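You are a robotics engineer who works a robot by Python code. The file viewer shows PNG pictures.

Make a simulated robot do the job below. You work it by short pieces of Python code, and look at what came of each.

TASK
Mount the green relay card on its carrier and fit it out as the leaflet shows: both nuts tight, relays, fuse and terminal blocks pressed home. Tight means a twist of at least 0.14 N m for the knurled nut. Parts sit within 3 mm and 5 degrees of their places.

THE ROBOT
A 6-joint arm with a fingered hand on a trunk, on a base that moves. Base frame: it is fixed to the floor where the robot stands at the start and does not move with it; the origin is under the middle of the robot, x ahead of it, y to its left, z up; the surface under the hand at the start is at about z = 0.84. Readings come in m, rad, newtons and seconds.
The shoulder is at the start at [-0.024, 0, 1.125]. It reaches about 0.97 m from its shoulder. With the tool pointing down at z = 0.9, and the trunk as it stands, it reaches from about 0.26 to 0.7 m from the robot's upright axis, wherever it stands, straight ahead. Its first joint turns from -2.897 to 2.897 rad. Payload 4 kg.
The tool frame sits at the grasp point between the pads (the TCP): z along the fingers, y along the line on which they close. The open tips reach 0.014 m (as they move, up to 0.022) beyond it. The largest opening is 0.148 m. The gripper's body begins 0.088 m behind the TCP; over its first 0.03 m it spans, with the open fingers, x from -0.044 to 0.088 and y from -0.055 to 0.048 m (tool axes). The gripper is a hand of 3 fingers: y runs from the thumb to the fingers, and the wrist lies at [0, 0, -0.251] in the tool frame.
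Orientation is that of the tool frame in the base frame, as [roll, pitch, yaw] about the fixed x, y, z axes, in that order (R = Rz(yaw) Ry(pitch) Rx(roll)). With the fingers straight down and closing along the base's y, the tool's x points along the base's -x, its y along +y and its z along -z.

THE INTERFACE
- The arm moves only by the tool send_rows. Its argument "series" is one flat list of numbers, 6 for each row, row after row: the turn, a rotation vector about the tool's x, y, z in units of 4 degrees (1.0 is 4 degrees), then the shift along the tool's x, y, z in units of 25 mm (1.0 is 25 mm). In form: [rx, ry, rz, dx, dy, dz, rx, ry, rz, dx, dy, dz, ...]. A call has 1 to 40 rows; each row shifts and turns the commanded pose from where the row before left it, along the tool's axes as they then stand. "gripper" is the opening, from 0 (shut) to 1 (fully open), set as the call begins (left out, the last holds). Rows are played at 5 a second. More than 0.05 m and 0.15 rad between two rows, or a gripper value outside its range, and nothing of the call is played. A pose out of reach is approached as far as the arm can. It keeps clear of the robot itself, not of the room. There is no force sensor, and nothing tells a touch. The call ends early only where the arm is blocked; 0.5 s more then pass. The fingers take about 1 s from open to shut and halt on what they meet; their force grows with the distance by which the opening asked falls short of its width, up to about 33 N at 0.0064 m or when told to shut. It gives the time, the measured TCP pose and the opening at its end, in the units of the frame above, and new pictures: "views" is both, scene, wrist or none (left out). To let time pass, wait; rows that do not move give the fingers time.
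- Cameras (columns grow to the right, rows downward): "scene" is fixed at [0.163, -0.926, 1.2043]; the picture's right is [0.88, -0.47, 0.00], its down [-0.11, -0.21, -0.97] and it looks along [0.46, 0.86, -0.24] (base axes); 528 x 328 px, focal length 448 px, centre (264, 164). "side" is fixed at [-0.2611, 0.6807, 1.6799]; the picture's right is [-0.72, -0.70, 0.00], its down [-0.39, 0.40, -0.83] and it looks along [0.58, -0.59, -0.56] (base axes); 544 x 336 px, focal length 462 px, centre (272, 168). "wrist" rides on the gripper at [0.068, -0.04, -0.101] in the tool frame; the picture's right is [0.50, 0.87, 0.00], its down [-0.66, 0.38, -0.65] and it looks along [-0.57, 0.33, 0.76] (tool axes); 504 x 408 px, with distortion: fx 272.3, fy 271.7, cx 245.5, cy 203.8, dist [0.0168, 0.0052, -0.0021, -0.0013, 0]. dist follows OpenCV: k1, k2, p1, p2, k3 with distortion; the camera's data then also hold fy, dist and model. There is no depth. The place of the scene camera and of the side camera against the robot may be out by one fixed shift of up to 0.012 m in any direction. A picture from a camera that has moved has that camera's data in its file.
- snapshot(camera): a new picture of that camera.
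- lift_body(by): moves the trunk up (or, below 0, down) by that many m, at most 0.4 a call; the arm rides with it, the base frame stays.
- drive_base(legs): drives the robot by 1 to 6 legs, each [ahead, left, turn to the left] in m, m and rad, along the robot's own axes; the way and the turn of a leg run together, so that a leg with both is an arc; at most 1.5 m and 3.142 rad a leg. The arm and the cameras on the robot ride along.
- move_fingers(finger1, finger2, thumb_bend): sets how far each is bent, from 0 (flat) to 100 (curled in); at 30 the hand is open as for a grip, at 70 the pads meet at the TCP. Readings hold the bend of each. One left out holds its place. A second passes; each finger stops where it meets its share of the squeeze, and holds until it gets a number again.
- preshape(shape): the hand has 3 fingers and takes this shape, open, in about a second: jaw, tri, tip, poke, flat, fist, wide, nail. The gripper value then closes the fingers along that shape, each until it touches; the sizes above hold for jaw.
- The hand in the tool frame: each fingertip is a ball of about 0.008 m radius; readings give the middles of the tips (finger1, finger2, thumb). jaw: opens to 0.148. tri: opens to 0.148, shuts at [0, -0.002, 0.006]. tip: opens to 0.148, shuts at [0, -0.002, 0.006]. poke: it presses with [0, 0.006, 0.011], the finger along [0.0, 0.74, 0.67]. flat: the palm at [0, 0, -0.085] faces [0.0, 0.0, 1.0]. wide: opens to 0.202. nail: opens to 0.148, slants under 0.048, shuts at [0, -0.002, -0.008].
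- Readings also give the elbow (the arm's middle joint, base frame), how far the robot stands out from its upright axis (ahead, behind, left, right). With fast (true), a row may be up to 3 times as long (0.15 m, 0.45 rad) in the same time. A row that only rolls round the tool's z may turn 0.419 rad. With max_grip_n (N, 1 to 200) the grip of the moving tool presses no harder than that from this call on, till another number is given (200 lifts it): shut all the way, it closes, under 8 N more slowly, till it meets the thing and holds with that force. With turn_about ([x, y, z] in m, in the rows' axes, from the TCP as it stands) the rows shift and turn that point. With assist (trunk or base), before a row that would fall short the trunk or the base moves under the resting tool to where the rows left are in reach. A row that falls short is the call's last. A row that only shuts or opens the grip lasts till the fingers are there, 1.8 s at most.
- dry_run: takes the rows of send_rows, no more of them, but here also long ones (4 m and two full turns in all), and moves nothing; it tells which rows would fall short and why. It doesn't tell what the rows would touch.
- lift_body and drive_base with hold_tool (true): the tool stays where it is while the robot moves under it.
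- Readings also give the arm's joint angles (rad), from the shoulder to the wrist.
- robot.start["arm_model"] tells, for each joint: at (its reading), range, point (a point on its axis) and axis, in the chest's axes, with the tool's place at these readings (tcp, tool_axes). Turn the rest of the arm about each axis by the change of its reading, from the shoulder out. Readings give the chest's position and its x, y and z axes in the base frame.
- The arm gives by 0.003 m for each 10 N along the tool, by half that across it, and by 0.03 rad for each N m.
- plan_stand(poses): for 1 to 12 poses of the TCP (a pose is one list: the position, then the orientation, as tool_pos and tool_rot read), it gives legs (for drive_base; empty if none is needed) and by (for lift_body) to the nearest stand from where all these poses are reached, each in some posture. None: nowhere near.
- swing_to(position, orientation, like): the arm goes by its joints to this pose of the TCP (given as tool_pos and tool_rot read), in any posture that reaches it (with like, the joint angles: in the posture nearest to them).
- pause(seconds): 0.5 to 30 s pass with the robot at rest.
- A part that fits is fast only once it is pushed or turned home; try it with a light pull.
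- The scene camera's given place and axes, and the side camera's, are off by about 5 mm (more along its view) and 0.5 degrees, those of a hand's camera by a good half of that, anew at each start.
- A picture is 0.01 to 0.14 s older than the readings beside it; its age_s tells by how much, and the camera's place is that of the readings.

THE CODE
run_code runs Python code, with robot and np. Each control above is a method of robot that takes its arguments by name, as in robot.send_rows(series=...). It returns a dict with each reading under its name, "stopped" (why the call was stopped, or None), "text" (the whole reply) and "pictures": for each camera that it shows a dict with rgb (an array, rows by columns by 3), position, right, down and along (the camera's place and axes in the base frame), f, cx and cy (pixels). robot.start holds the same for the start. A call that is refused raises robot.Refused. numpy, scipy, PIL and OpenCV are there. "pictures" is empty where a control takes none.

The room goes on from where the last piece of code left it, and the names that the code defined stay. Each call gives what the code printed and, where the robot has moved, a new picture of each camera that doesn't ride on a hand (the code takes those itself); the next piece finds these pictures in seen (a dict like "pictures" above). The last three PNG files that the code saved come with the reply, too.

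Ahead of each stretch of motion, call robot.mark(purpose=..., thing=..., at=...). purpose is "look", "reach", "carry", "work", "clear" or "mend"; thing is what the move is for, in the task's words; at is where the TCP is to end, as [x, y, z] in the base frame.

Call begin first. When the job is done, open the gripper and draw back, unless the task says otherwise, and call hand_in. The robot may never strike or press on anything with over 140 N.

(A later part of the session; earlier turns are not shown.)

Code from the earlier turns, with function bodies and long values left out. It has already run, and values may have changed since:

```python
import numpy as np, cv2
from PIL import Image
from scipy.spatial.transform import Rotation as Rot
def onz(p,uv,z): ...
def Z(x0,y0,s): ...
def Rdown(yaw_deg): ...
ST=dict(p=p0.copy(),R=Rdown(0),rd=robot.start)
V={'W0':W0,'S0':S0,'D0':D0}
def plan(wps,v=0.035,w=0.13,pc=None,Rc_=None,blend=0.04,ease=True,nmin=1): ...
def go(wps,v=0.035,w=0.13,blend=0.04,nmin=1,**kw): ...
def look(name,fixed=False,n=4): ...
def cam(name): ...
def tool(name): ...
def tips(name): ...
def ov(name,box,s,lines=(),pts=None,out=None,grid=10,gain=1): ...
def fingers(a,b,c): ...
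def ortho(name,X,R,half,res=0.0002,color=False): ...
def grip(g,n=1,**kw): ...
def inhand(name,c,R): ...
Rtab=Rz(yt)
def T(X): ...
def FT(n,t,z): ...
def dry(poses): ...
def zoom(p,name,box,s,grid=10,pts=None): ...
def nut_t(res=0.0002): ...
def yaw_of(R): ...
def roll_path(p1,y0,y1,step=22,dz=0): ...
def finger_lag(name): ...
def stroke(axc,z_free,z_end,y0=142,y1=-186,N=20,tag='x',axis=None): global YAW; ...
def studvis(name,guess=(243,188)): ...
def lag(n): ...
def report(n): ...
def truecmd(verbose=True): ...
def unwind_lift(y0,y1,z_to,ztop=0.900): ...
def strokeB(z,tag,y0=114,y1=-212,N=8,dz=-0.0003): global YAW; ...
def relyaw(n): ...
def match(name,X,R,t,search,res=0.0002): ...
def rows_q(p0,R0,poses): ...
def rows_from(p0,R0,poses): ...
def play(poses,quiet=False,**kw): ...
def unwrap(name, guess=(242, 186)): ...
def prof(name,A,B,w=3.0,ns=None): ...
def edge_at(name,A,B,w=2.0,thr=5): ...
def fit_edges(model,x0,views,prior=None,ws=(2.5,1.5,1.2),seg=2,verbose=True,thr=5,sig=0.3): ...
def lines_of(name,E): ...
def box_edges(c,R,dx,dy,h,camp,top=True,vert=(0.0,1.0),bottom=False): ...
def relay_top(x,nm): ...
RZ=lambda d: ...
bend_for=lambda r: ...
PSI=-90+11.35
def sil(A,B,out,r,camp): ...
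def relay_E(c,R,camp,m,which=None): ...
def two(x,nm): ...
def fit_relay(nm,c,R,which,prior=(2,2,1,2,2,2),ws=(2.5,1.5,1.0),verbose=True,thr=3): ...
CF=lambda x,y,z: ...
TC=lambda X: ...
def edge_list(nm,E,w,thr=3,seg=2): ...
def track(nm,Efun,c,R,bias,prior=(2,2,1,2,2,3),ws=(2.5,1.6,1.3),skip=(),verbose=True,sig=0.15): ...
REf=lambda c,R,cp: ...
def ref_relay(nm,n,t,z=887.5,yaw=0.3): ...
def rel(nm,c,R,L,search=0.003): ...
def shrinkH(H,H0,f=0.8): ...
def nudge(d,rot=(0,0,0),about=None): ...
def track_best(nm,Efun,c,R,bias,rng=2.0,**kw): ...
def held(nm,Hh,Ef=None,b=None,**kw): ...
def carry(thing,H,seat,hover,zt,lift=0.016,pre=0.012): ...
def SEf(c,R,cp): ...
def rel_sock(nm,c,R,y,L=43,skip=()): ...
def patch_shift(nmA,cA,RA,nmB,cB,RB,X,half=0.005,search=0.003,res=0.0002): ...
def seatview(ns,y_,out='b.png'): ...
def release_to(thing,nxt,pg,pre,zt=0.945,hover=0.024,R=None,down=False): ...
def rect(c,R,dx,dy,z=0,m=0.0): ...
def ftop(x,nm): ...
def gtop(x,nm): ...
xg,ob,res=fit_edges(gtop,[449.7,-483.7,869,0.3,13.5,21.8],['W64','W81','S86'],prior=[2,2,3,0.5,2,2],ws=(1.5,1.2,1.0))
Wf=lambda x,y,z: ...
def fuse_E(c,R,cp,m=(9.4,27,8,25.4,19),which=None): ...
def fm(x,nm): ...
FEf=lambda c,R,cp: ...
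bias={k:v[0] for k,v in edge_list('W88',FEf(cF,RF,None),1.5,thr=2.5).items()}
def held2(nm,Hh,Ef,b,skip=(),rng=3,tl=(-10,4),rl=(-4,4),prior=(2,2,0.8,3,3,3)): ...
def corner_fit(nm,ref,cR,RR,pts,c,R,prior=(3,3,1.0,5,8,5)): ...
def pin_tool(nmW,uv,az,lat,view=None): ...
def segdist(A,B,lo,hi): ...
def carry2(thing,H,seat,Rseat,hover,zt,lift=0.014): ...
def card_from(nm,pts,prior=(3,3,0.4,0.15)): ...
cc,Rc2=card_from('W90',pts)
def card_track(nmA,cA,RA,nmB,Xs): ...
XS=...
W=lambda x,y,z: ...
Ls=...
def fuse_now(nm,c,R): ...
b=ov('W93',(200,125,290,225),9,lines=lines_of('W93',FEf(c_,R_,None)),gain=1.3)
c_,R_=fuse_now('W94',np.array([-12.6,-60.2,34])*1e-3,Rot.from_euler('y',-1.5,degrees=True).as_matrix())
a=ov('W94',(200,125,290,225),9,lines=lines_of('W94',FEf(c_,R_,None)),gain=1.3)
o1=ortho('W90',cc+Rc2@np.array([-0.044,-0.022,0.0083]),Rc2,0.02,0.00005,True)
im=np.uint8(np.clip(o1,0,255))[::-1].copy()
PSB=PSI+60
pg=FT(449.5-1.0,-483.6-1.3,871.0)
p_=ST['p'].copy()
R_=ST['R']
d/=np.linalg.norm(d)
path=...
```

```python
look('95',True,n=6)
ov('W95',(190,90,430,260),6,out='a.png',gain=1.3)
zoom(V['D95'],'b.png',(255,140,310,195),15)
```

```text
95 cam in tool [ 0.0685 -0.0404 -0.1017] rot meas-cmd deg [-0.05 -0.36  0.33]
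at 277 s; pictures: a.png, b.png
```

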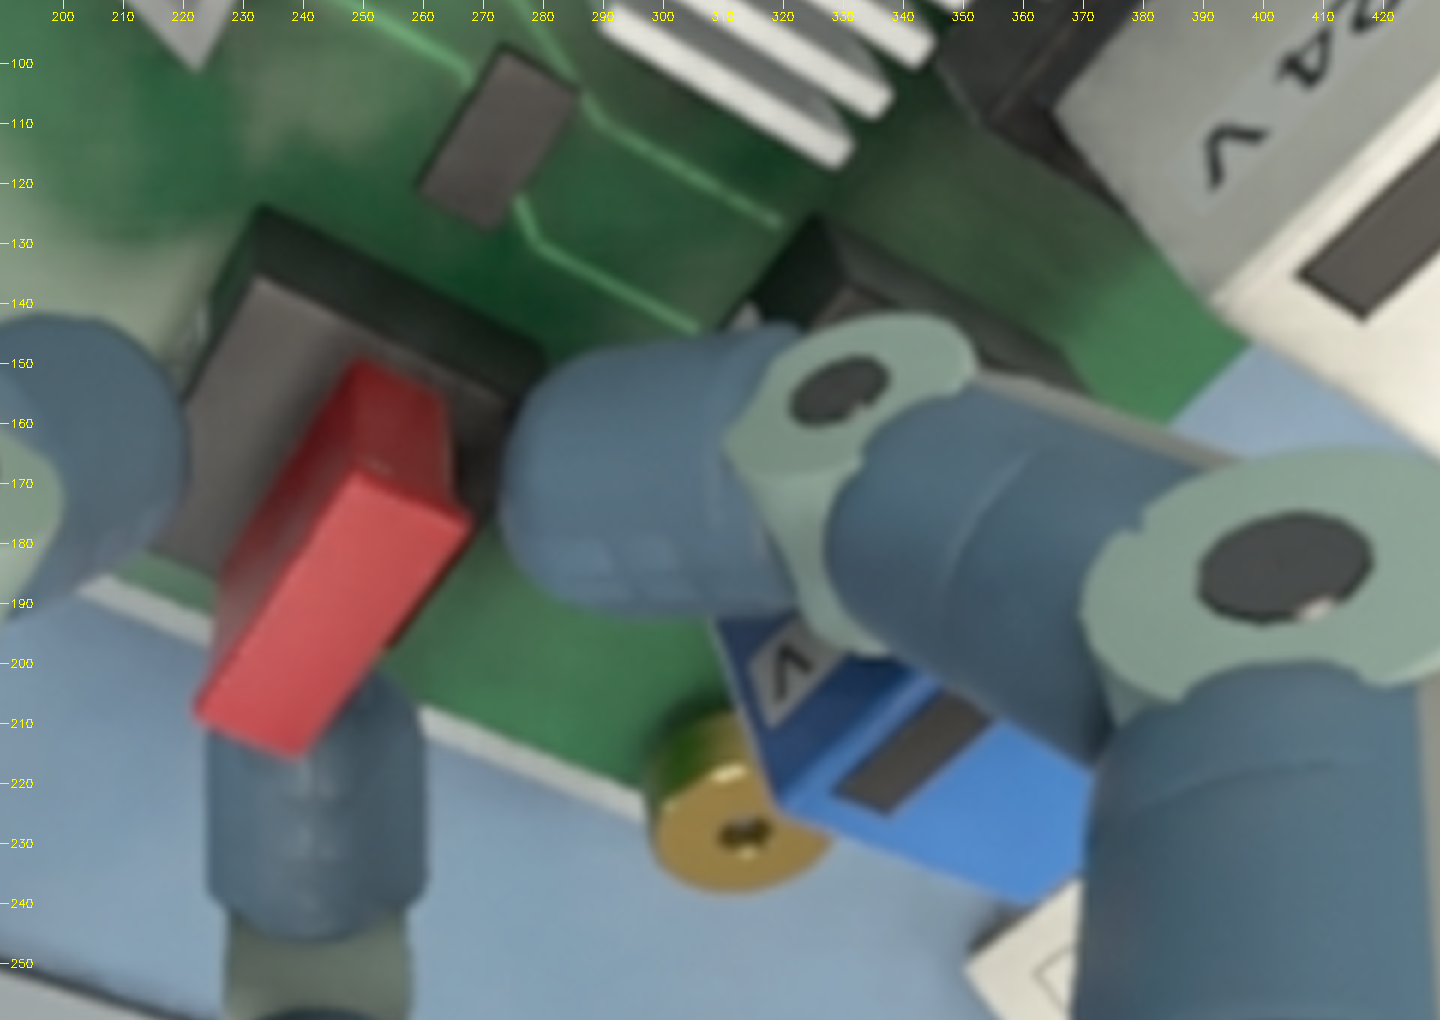

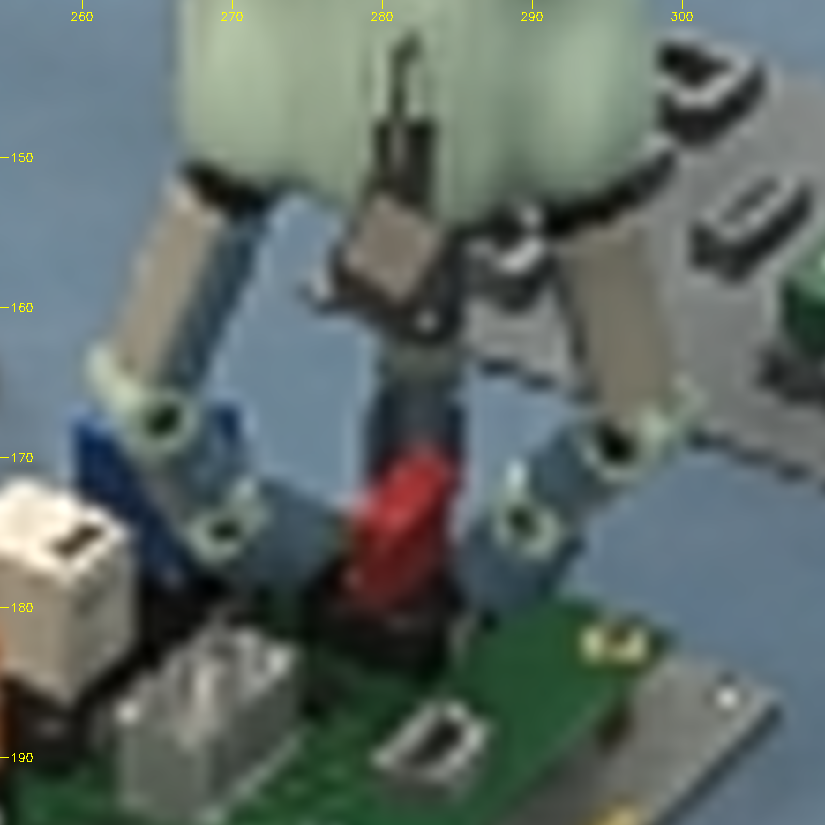

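```python
r=play(path);print(r['fingertips'])
look('96',True,n=6)
print(T(tool('W96')[0]),T(ST['p']))
Ls=lines_of('W96',list(rect(FT(*xg[:3]),Rtab,xg[4],xg[5]).values()))
ov('W96',(170,90,320,230),7,lines=Ls,out='a.png',gain=1.3)
ov('W96',(0,0,504,408),2.5,out='b.png',grid=20)
zoom(V['S96'],'c.png',(195,175,285,250),12)
```

```text
t=280.6 pos=[0.5344, -0.3895, 0.8936] rot=[3.136, -0.002, 2.819] w=0.024 bend=[62.0, 64.0, 62.0] q=[0.084, 0.246, 0.0, 2.454, 0.051, 0.314, -1.379] stopped=None | meas-cmd mm [-0.7 -2.3  0.6]
[[0.0203, 0.0109, 0.0063], [-0.0169, 0.01, 0.0057], [-0.0003, -0.0217, 0.0061]]
96 cam in tool [ 0.0677 -0.0402 -0.1015] rot meas-cmd deg [ 0.3  -0.06  0.12]
[ 447.1 -487.3  893.8] [ 448.5 -484.9  893. ]
at 281 s; pictures: scene, side, a.png, b.png, c.png
```

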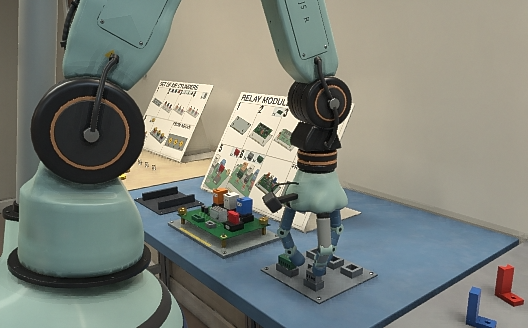

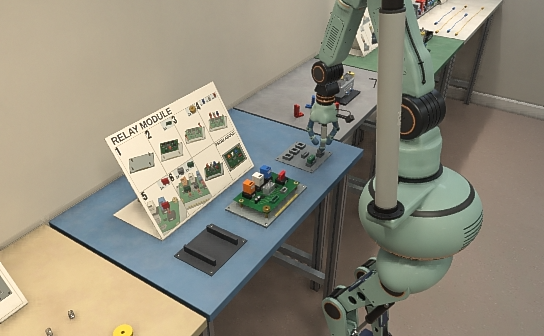

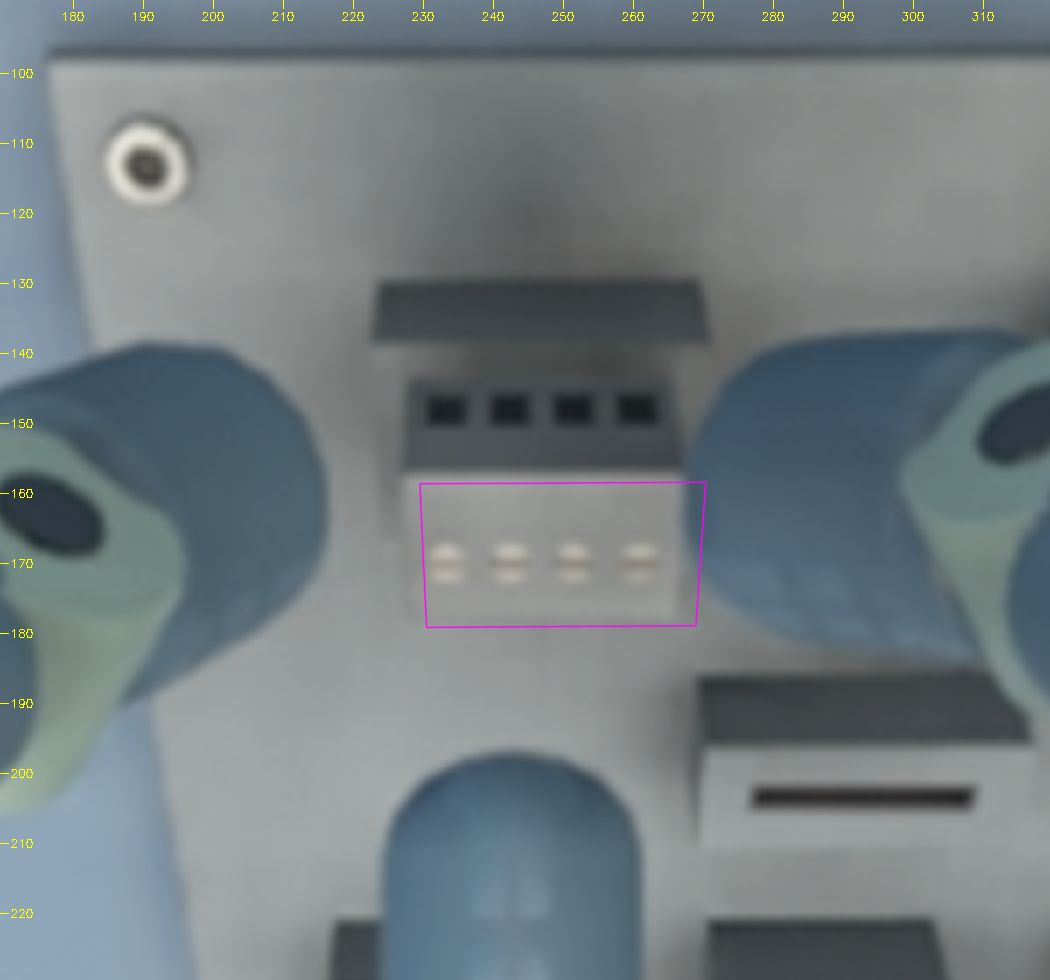

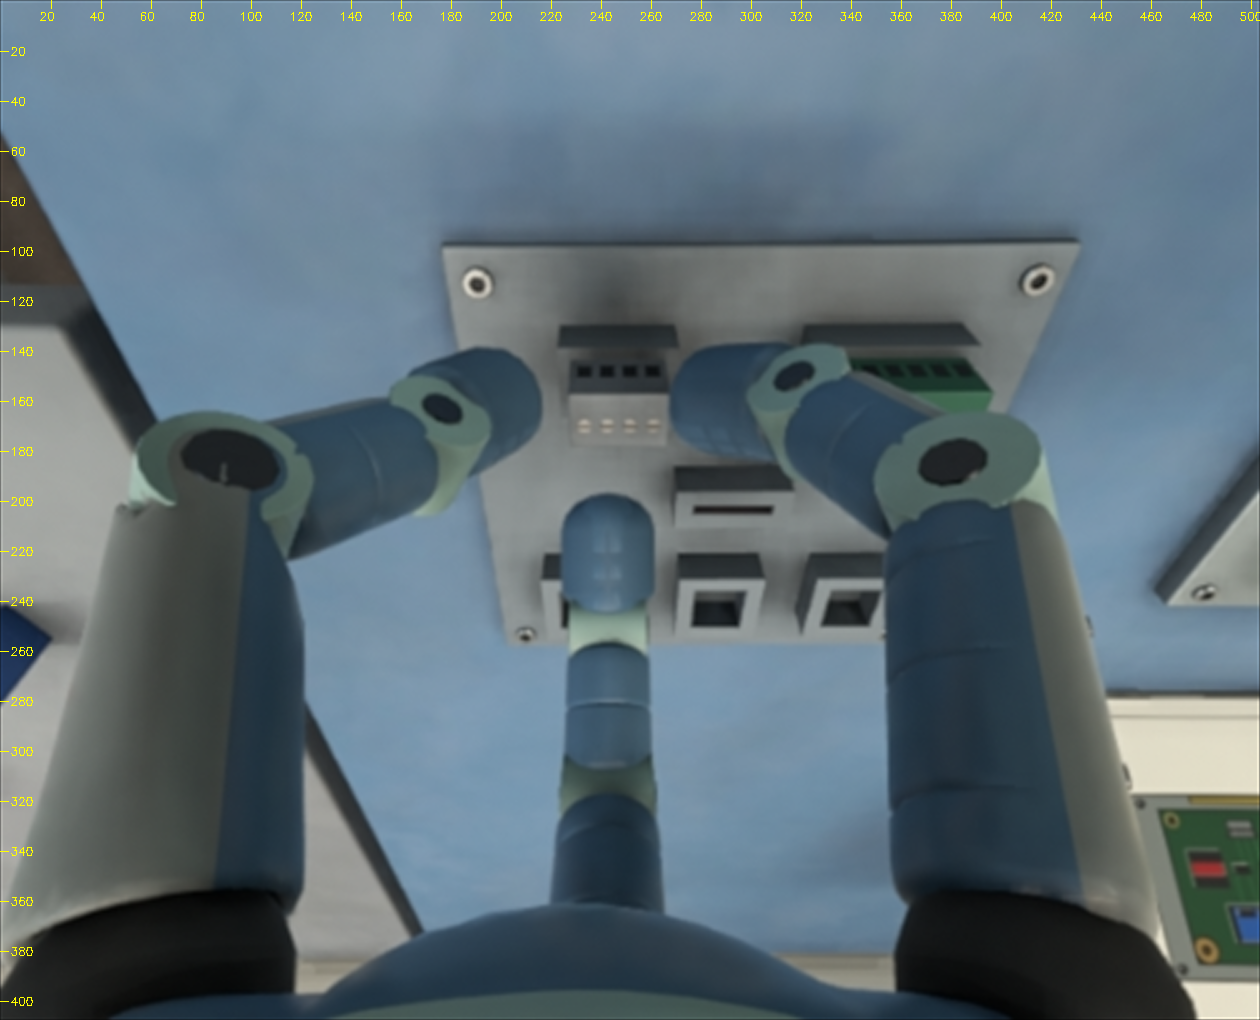

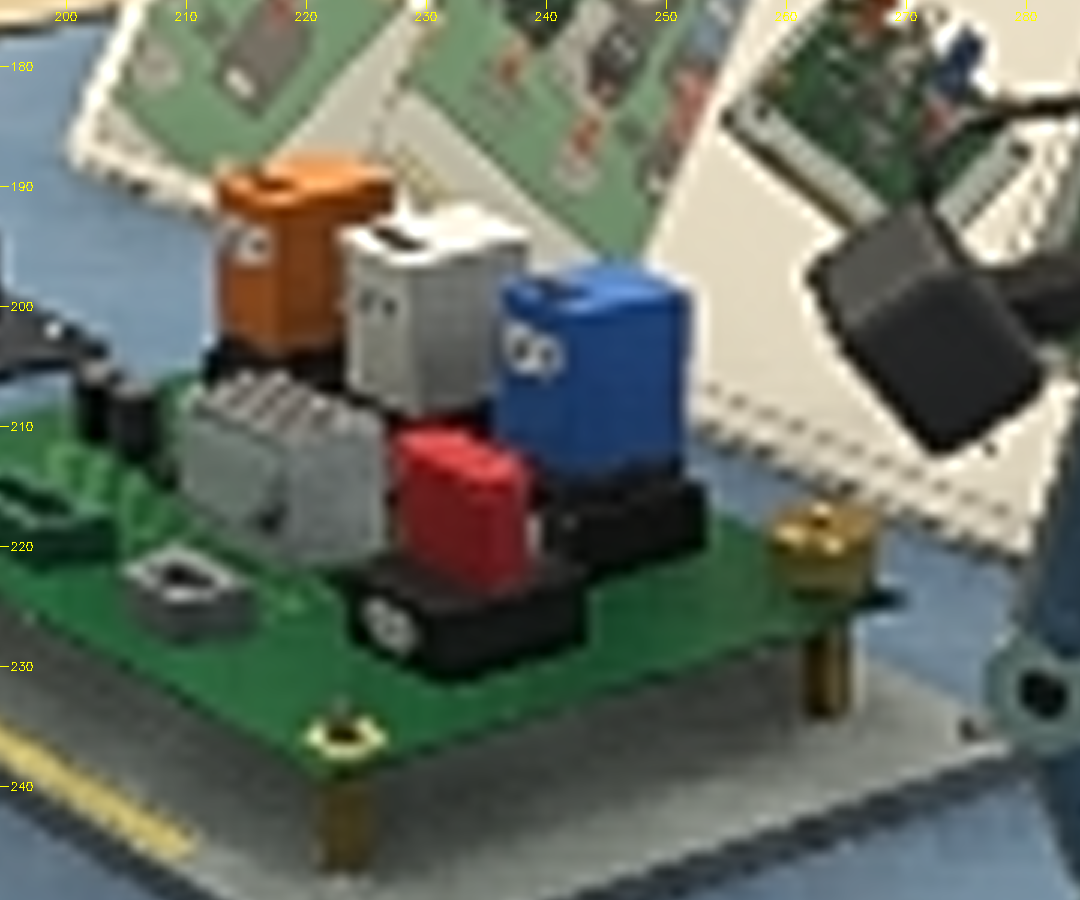

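```python
go([(FT(448.9,-484.1,871.0),None)],v=0.012)
look('97',True,n=6)
print(T(tool('W97')[0]),T(ST['p']))
Image.fromarray(np.hstack([ov('W96',(215,125,280,205),12,gain=1.2),ov('W97',(215,140,280,220),12,gain=1.2)])).save('a.png')
```

```text
t=281.7 pos=[0.5343, -0.3874, 0.8722] rot=[3.138, -0.002, 2.819] w=0.024 bend=[62.0, 64.0, 62.0] q=[0.079, 0.316, 0.0, 2.454, 0.058, 0.243, -1.381] stopped=None | meas-cmd mm [-1.1 -1.1  1.2]
97 cam in tool [ 0.0679 -0.0391 -0.1007] rot meas-cmd deg [ 0.17 -0.05  0.12]
[ 447.9 -485.5  871.8] [ 448.9 -484.1  871. ]
at 282 s; pictures: scene, side, a.png
```

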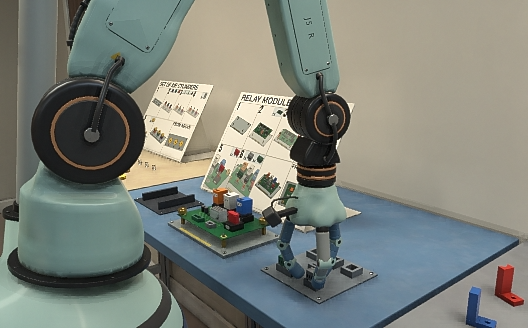

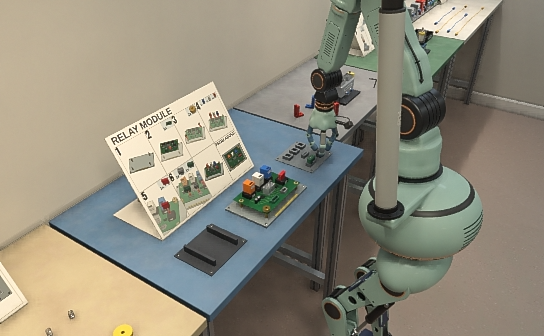

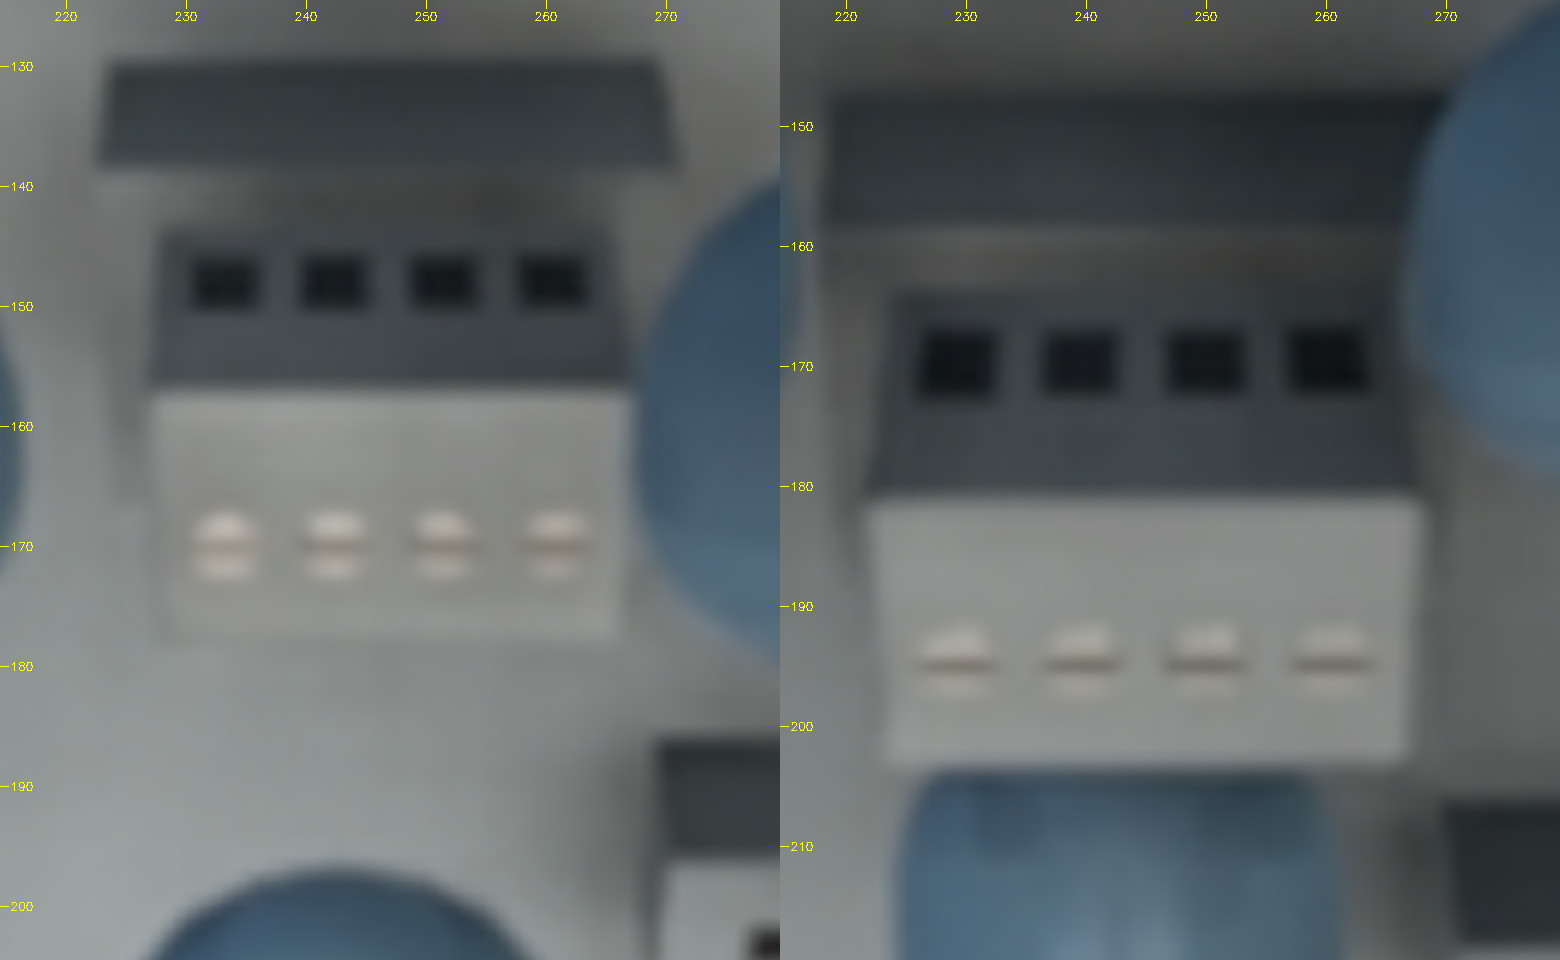

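```python
def block_E(c,R,m,npole=4):
    dx,dy,h,h0,h1,hw=m;W=lambda x,y,z:c+R@(np.array([x,y,z])*1e-3);a,b=dx/2,dy/2
    E=[(W(a,b-3,0),W(a,-b+3,0)),(W(a-.5,-b,0),W(-a+.5,-b,0)),(W(-a+.5,b,0),W(a-.5,b,0)),(W(-a,-b+1,0),W(-a,b-1,0)),(W(-a,b-1,-h),W(-a,-b+1,-h))]
    for y in (np.arange(npole)-(npole-1)/2)*5.08:
        E+=[(W(-a,y-hw/2,-h0),W(-a,y+hw/2,-h0)),(W(-a,y-hw/2,-h1),W(-a,y+hw/2,-h1)),(W(-a,y-hw/2,-h0),W(-a,y-hw/2,-h1)),(W(-a,y+hw/2,-h0),W(-a,y+hw/2,-h1))]
    return E
Z12a=Z(215,140,12)
print([T(onz(cam('W97'),Z12a(*q),0.8696)) for q in ((86,497),(645,497),(630,766),(104,766))])
def bm(x,nm):
    d=x[9:12] if nm=='W96' else (0,0,0)
    return block_E(FT(x[0]+d[0],x[1]+d[1],869.6+d[2]),Rtab@RZ(x[2]),x[3:9])
x,ob,res=fit_edges(bm,[448.7,-484.8,0.3,13.4,21.7,15,7.2,12.2,3.3,0,-0.3,0],['W96','W97'],prior=[2,2,0.5,0.5,0.5,0.7,1,1,0.5,.7,.7,.5],ws=(2,1.5,1.2),thr=2)
xB=x;BM=tuple(x[3:9])
cB,RB=FT(x[0],x[1],869.6),Rtab@RZ(x[2])
t_,Rt2=tool('W97');print('hand rel. block',np.round(RB.T@(t_-cB)*1e3,2),'tips',np.round((tips('W97')-cB)@RB*1e3,1))
Image.fromarray(np.hstack([ov('W96',(215,125,280,205),12,gain=1.2,lines=lines_of('W96',bm(x,'W96'))),ov('W97',(215,140,280,220),12,gain=1.2,lines=lines_of('W97',bm(x,'W97')))])).save('a.png')
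```

```text
[array([ 442.2, -495.4,  869.6]), array([ 442.4, -473.6,  869.6]), array([ 456.3, -473.5,  869.6]), array([ 456.1, -495.5,  869.6])]
x [ 449.27 -484.52    0.41   13.54   21.4    15.3     7.15   12.02    3.2     0.17   -0.4    -0.78] sd [0.11 0.04 0.25 0.19 0.13 0.3  0.16 0.17 0.06 0.34 0.05 0.58] n 81 rms 0.14
hand rel. block [-1.42 -0.97  2.22] tips [[-13.4  18.7  -4. ]
 [ 18.2  -0.8  -3.5]
 [-12.1 -19.8  -3.9]]
at 282 s; pictures: a.png
```

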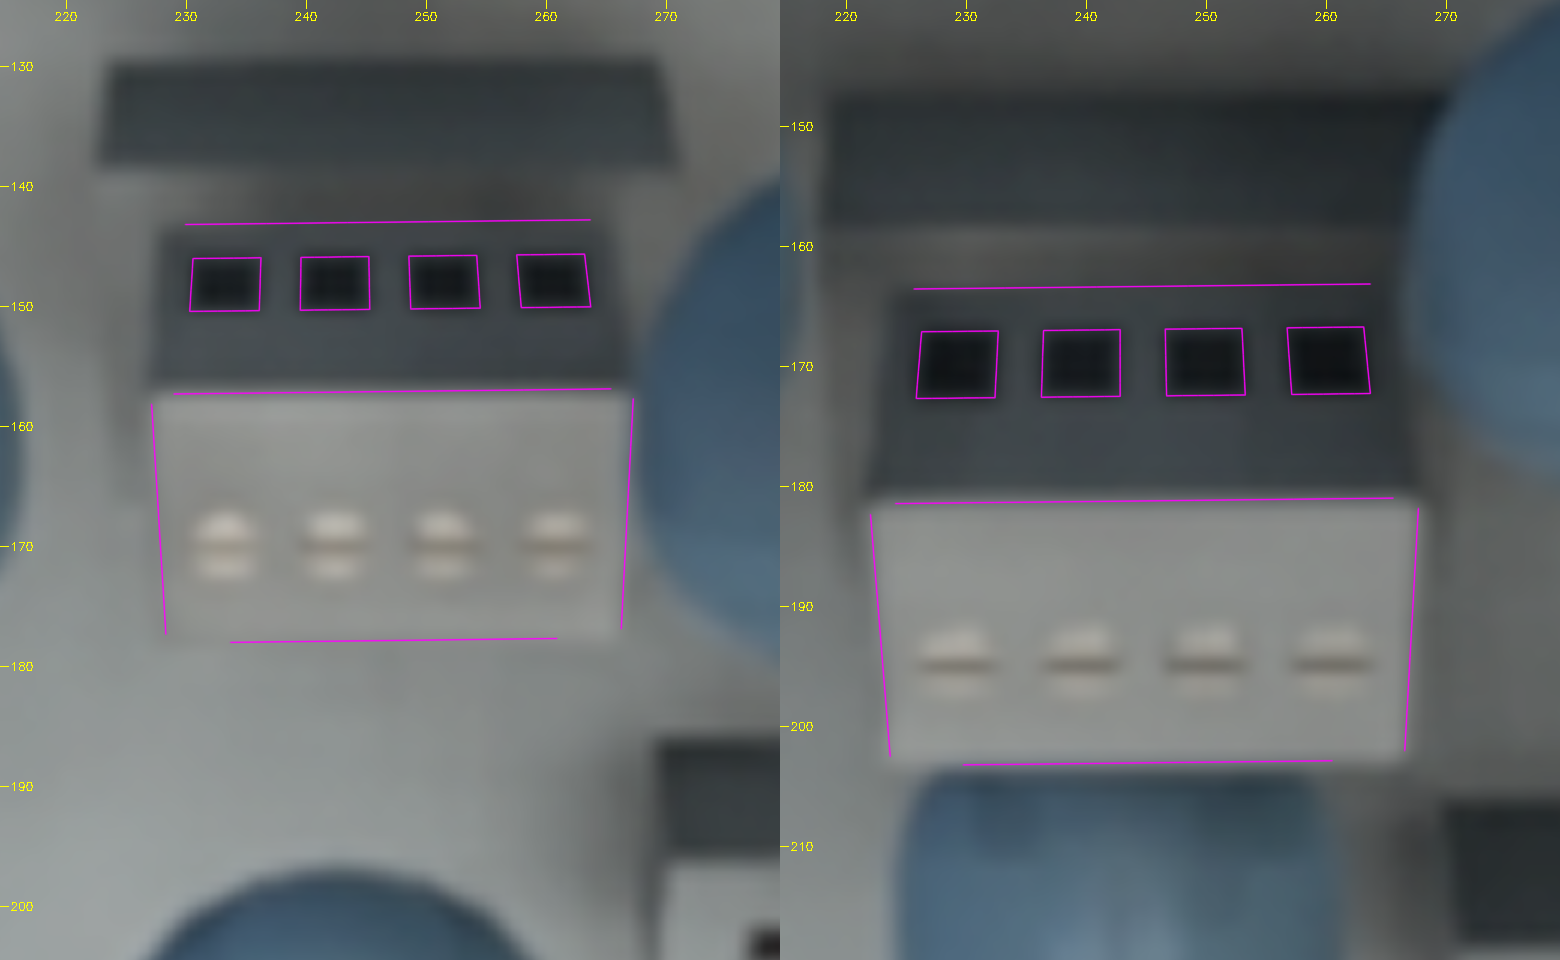

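```python
BEf=lambda c,R,cp:block_E(c,R,BM,4)
H0=inhand('W97',cB,RB);bias={k:v[0] for k,v in edge_list('W97',BEf(cB,RB,None),1.3,thr=2).items()}
play([(ST['p']+FT(0.4,-0.2,-0.8),ST['R'])],gripper=0.0,max_grip_n=5);print(ST['rd']['fingertips'])
grip(0.0,max_grip_n=16)
look('98',True,n=6)
c1,R1=held('W98',H0,BEf,rng=3,prior=(2,2,0.8,3,3,3))
print(T(c1))
Image.fromarray(np.hstack([ov('W98',(205,140,290,220),10,gain=1.3),ov('W98',(205,140,290,220),10,lines=lines_of('W98',BEf(c1,R1,None)),gain=1.3)])).save('a.png')
```

```text
t=282.4 pos=[0.5343, -0.3875, 0.8717] rot=[3.138, -0.002, 2.819] w=0.0152 bend=[64.0, 66.0, 66.0] q=[0.079, 0.318, 0.0, 2.454, 0.058, 0.241, -1.382] stopped=None | meas-cmd mm [-1.5 -1.   1.5]
[[0.017, 0.01, 0.0067], [-0.0129, 0.007, 0.0065], [0.0002, -0.0179, 0.0065]]
t=283.1 pos=[0.5346, -0.3884, 0.8712] rot=[3.138, -0.002, 2.819] w=0.0188 bend=[69.0, 67.0, 65.0] q=[0.079, 0.319, 0.0, 2.454, 0.058, 0.239, -1.381] stopped=None 
 tips [[0.0118, 0.0034, 0.0034], [-0.0119, 0.0077, 0.006], [0.0, -0.014, 0.0041]] | meas-cmd mm [-1.2 -1.9  1. ]
98 cam in tool [ 0.0684 -0.039  -0.1007] rot meas-cmd deg [ 0.26 -0.05  0.15]
W98 shift mm/deg [-0.63 -0.4   0.62 -0.27  3.18 -5.5 ] sd [0.26 0.05 0.34 0.77 0.52 0.73] n 24 med res 0.11 big [((3, 1), 0.55), ((10, 0), 0.48), ((12, 0), 1.2), ((12, 1), 0.52), ((17, 0), -0.52), ((17, 1), -0.5)]
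  in hand [-1.04  3.56 -0.04] turn vs ref [-0.27  3.18 -5.5 ]
[ 450.5 -483.5  870.9]
at 283 s; pictures: scene, side, a.png
```

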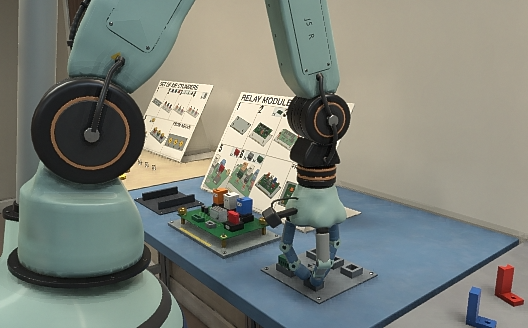

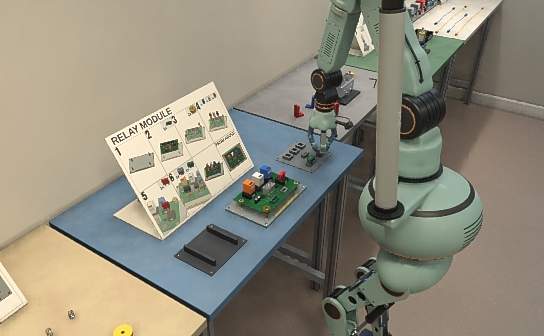

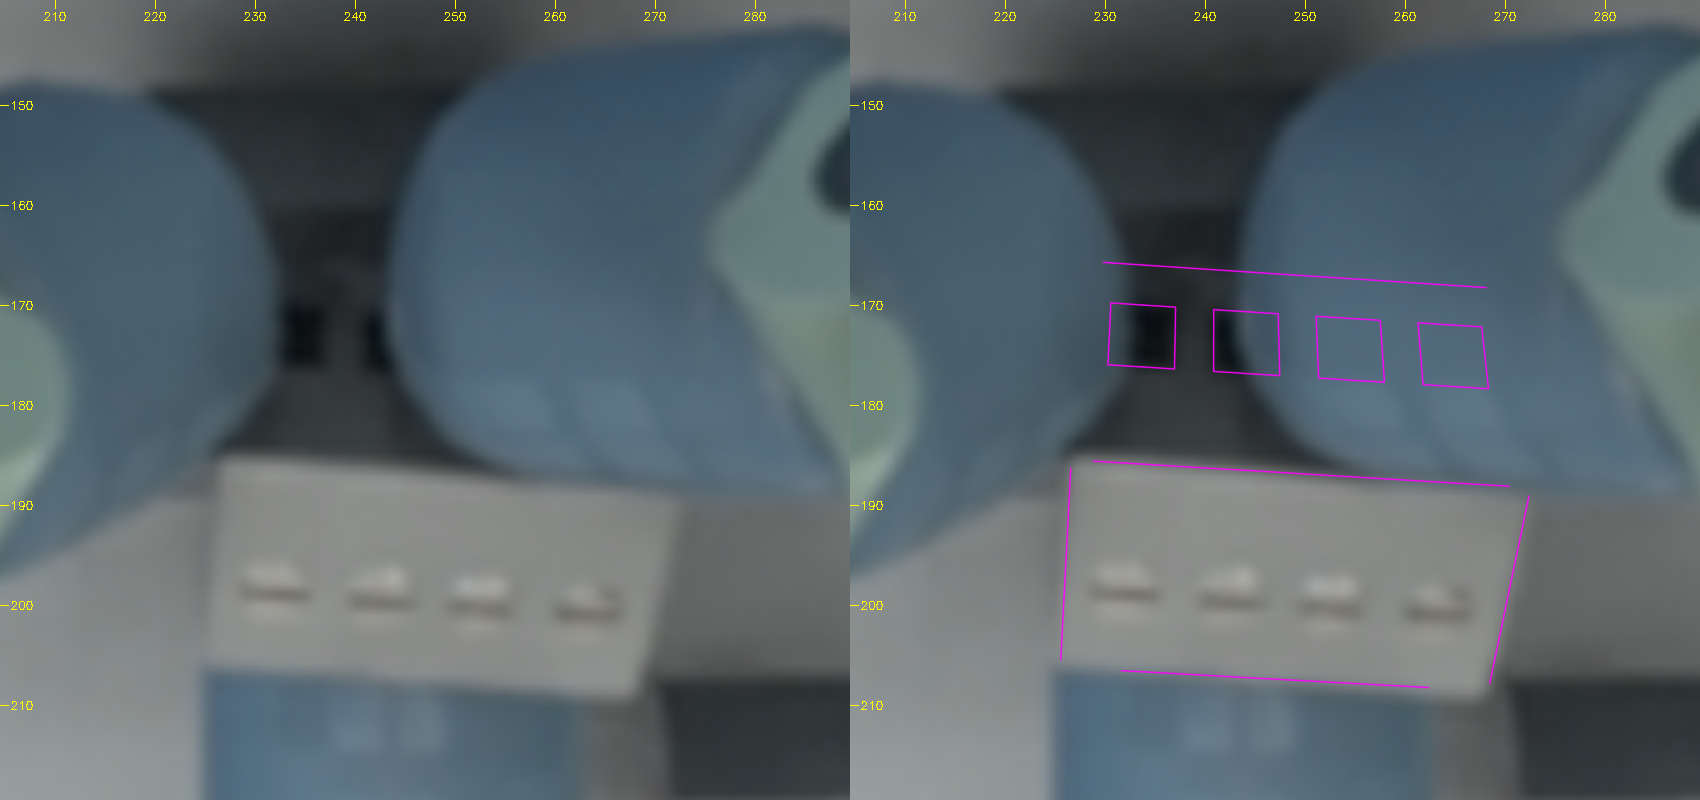

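```python
robot.mark(purpose="carry",thing="grey terminal block",at=list(map(float,CF(-46,-25,24))))
p_=ST['p'].copy();R_=ST['R']
r=play([(p_+[0,0,dz*1e-3],R_) for dz in (2,5,9,14,19,22)]);print(r['fingertips'])
look('99',True,n=8)
Hb=inhand('W98',c1,R1)
c1,R1=held('W99',Hb,BEf,rng=3,prior=(2,2,0.8,3,3,3),skip=tuple(range(13,21)))
Image.fromarray(np.hstack([ov('W99',(205,140,290,220),10,gain=1.6),ov('W99',(205,140,290,220),10,lines=lines_of('W99',BEf(c1,R1,None)),gain=1.6)])).save('a.png')
zoom(V['S99'],'b.png',(290,235,340,290),16)
zoom(V['D99'],'c.png',(300,125,345,170),16)
```

```text
t=284.8 pos=[0.5358, -0.3871, 0.8922] rot=[3.138, -0.001, 2.817] w=0.0181 bend=[68.0, 68.0, 66.0] q=[0.077, 0.253, 0.0, 2.45, 0.045, 0.311, -1.367] stopped=None | meas-cmd mm [ 0.  -0.6 -0. ]
[[0.012, 0.0087, 0.0032], [-0.0128, 0.0041, 0.005], [-0.0002, -0.0117, 0.0037]]
99 cam in tool [ 0.0686 -0.0401 -0.1009] rot meas-cmd deg [ 0.27 -0.12  0.06]
W99 shift mm/deg [ 0.69  0.24 -0.93  2.46 -2.31  2.42] sd [0.29 0.08 0.35 0.76 0.45 0.93] n 18 med res 0.06 big [((0, 1), -1.13), ((1, 0), 1.06), ((9, 1), 0.66), ((11, 0), -0.92), ((11, 1), -1.29)]
  in hand [0.05 6.02 1.25] turn vs ref [ 2.46 -2.31  2.42]
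at 285 s; pictures: scene, side, a.png, b.png, c.png
```

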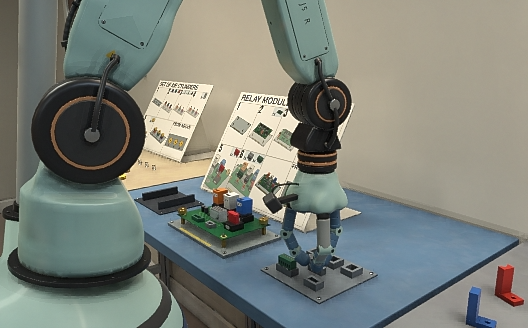

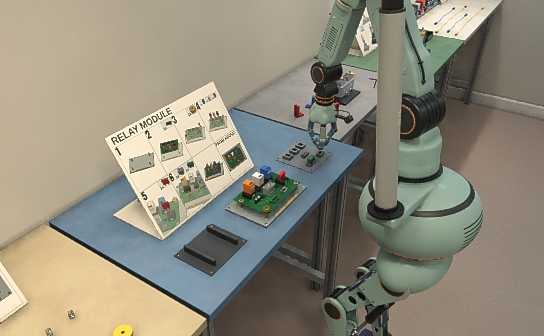

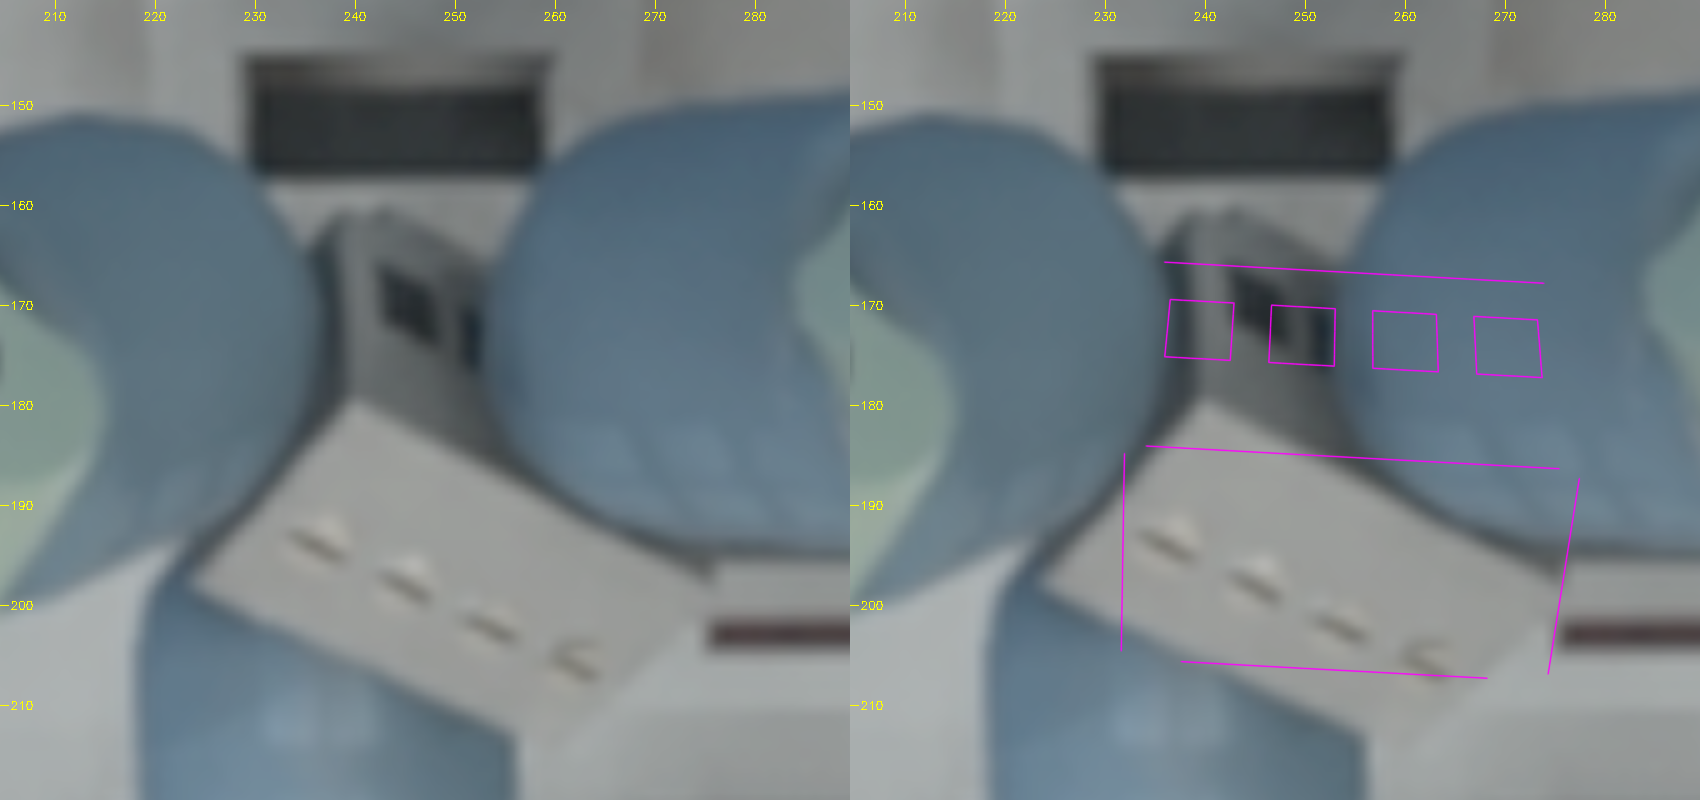

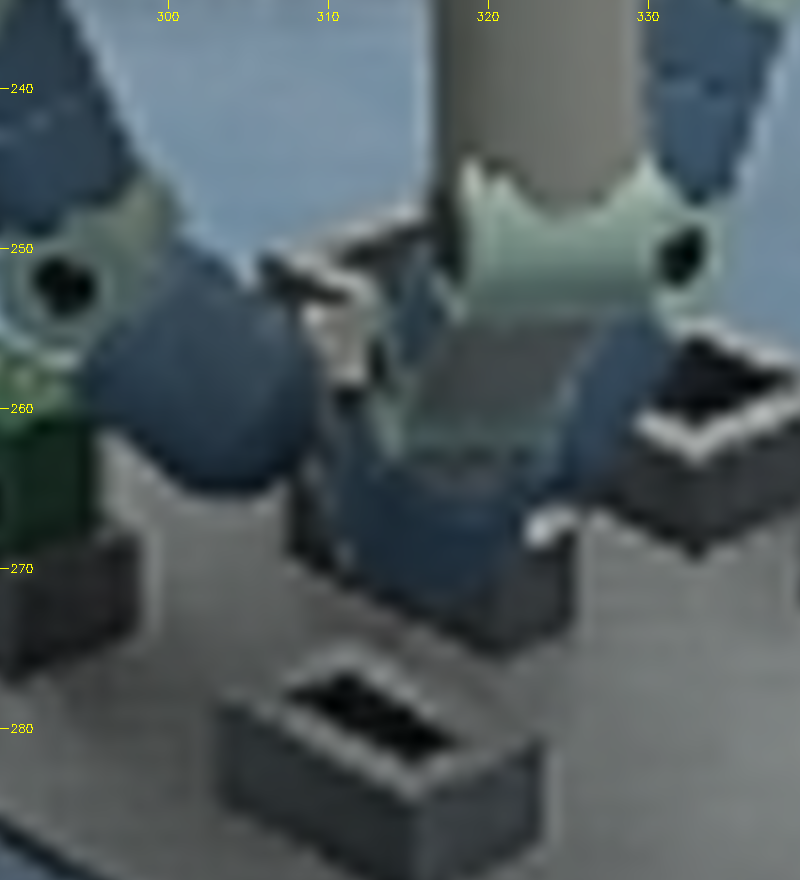

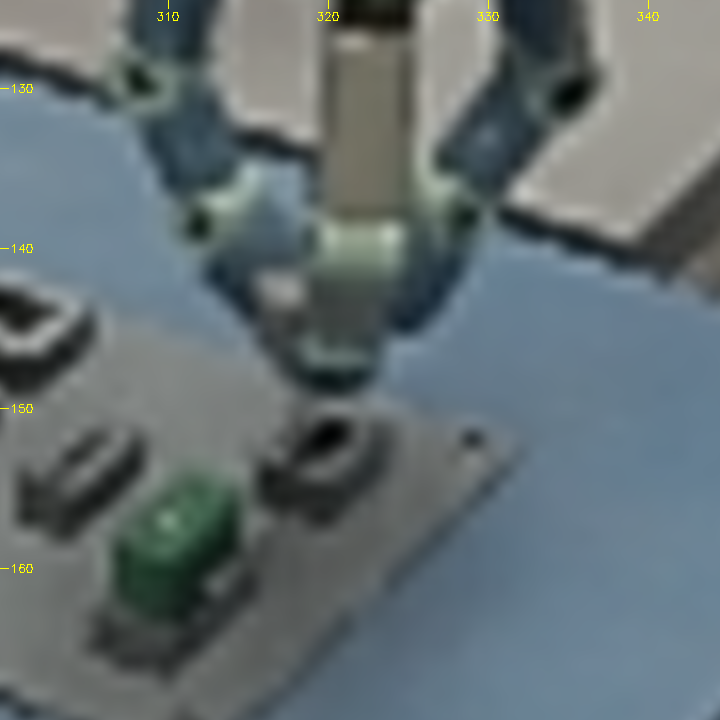

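```python
Z10=Z(205,140,10)
a_,b_=BM[0]/2,BM[1]/2
pts=[((-a_,-b_,0),Z12a(86,497),Z10(355,399)),((-a_,b_,0),Z12a(645,497),Z10(716,587)),((a_,b_,0),Z12a(630,766),Z10(560,762)),((a_,-b_,0),Z12a(104,766),Z10(187,578)),
     ((-a_,-7.62,-9.6),Z12a(177,365),Z10(408,305))]
for y_,q0,q1 in ((-7.62,(177,667),(317,547)),(-2.54,(301,666),(406,588)),(2.54,(427,666),(492,630)),(7.62,(552,665),(575,669))): pts.append(((2.0,y_,0.2),Z12a(*q0),Z10(*q1)))
t_,Rt2=tool('W99')
c1,R1=corner_fit('W99','W97',cB,RB,pts,t_+Rt2@np.array([0,0.005,0]),Rt2@H0[1]@RZ(-30),prior=(4,4,1.5,6,6,8))
def BE2(c,R,cp):
    E=block_E(c,R,BM,4);W=lambda x,y,z:c+R@(np.array([x,y,z])*1e-3);a,b,h=BM[0]/2,BM[1]/2,BM[2]
    E[4]=(W(-a,-b+7,-h),W(-a,-b+2,-h))
    return E[:9]+[(W(-a,-b,-1),W(-a,-b,-h+1))]
b2={k:v for k,v in bias.items() if k[0]<9};b2[(9,0)]=b2[(9,1)]=0.0
c2,R2=track('W99',BE2,c1,R1,b2,prior=(1,1,0.8,2,2,2),ws=(1.5,1.2))
for c_,R_ in((c1,R1),(c2,R2)):
    h=inhand('W99',c_,R_);print('in hand',np.round(h[0]*1e3,2),'rpy vs table',np.round(Rot.from_matrix(Rtab.T@R_).as_euler('xyz',degrees=True),2),'tips in block frame',np.round((tips('W99')-c_)@R_*1e3,1))
a=ov('W99',(205,140,290,220),10,lines=lines_of('W99',BE2(c2,R2,None)),gain=1.6)
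Image.fromarray(a).save('a.png')
ov('W99',(150,130,350,310),5,out='b.png',gain=1.4)
```

```text
corner fit [ 1.39  0.33 -0.73 -2.27  1.07 -4.93] res [ 0.24 -0.28  1.4   0.28  0.43 -0.3   1.19  0.92  0.09  0.25 -0.68 -0.42 -0.88 -0.22 -0.88 -0.18 -0.92 -0.04]
W99 shift mm/deg [ 0.19 -0.28 -0.12  1.09  1.31  0.61] sd [0.28 0.22 0.4  0.59 0.63 0.69] n 18 med res 0.1 big [((8, 0), 0.47), ((9, 0), -0.53), ((9, 1), -1.08)]
in hand [-1.39  5.34  0.73] rpy vs table [ -2.29   0.97 -34.55] tips in block frame [[-13.6   2.4  -2.6]
 [ 11.5  -0.1  -4.1]
 [  0.2 -16.9  -3.7]]
in hand [-1.56  5.04  0.84] rpy vs table [ -1.18   2.3  -33.97] tips in block frame [[-13.7   2.8  -2.8]
 [ 11.4  -0.   -3.7]
 [ -0.1 -16.7  -3.3]]
at 285 s; pictures: a.png, b.png
```

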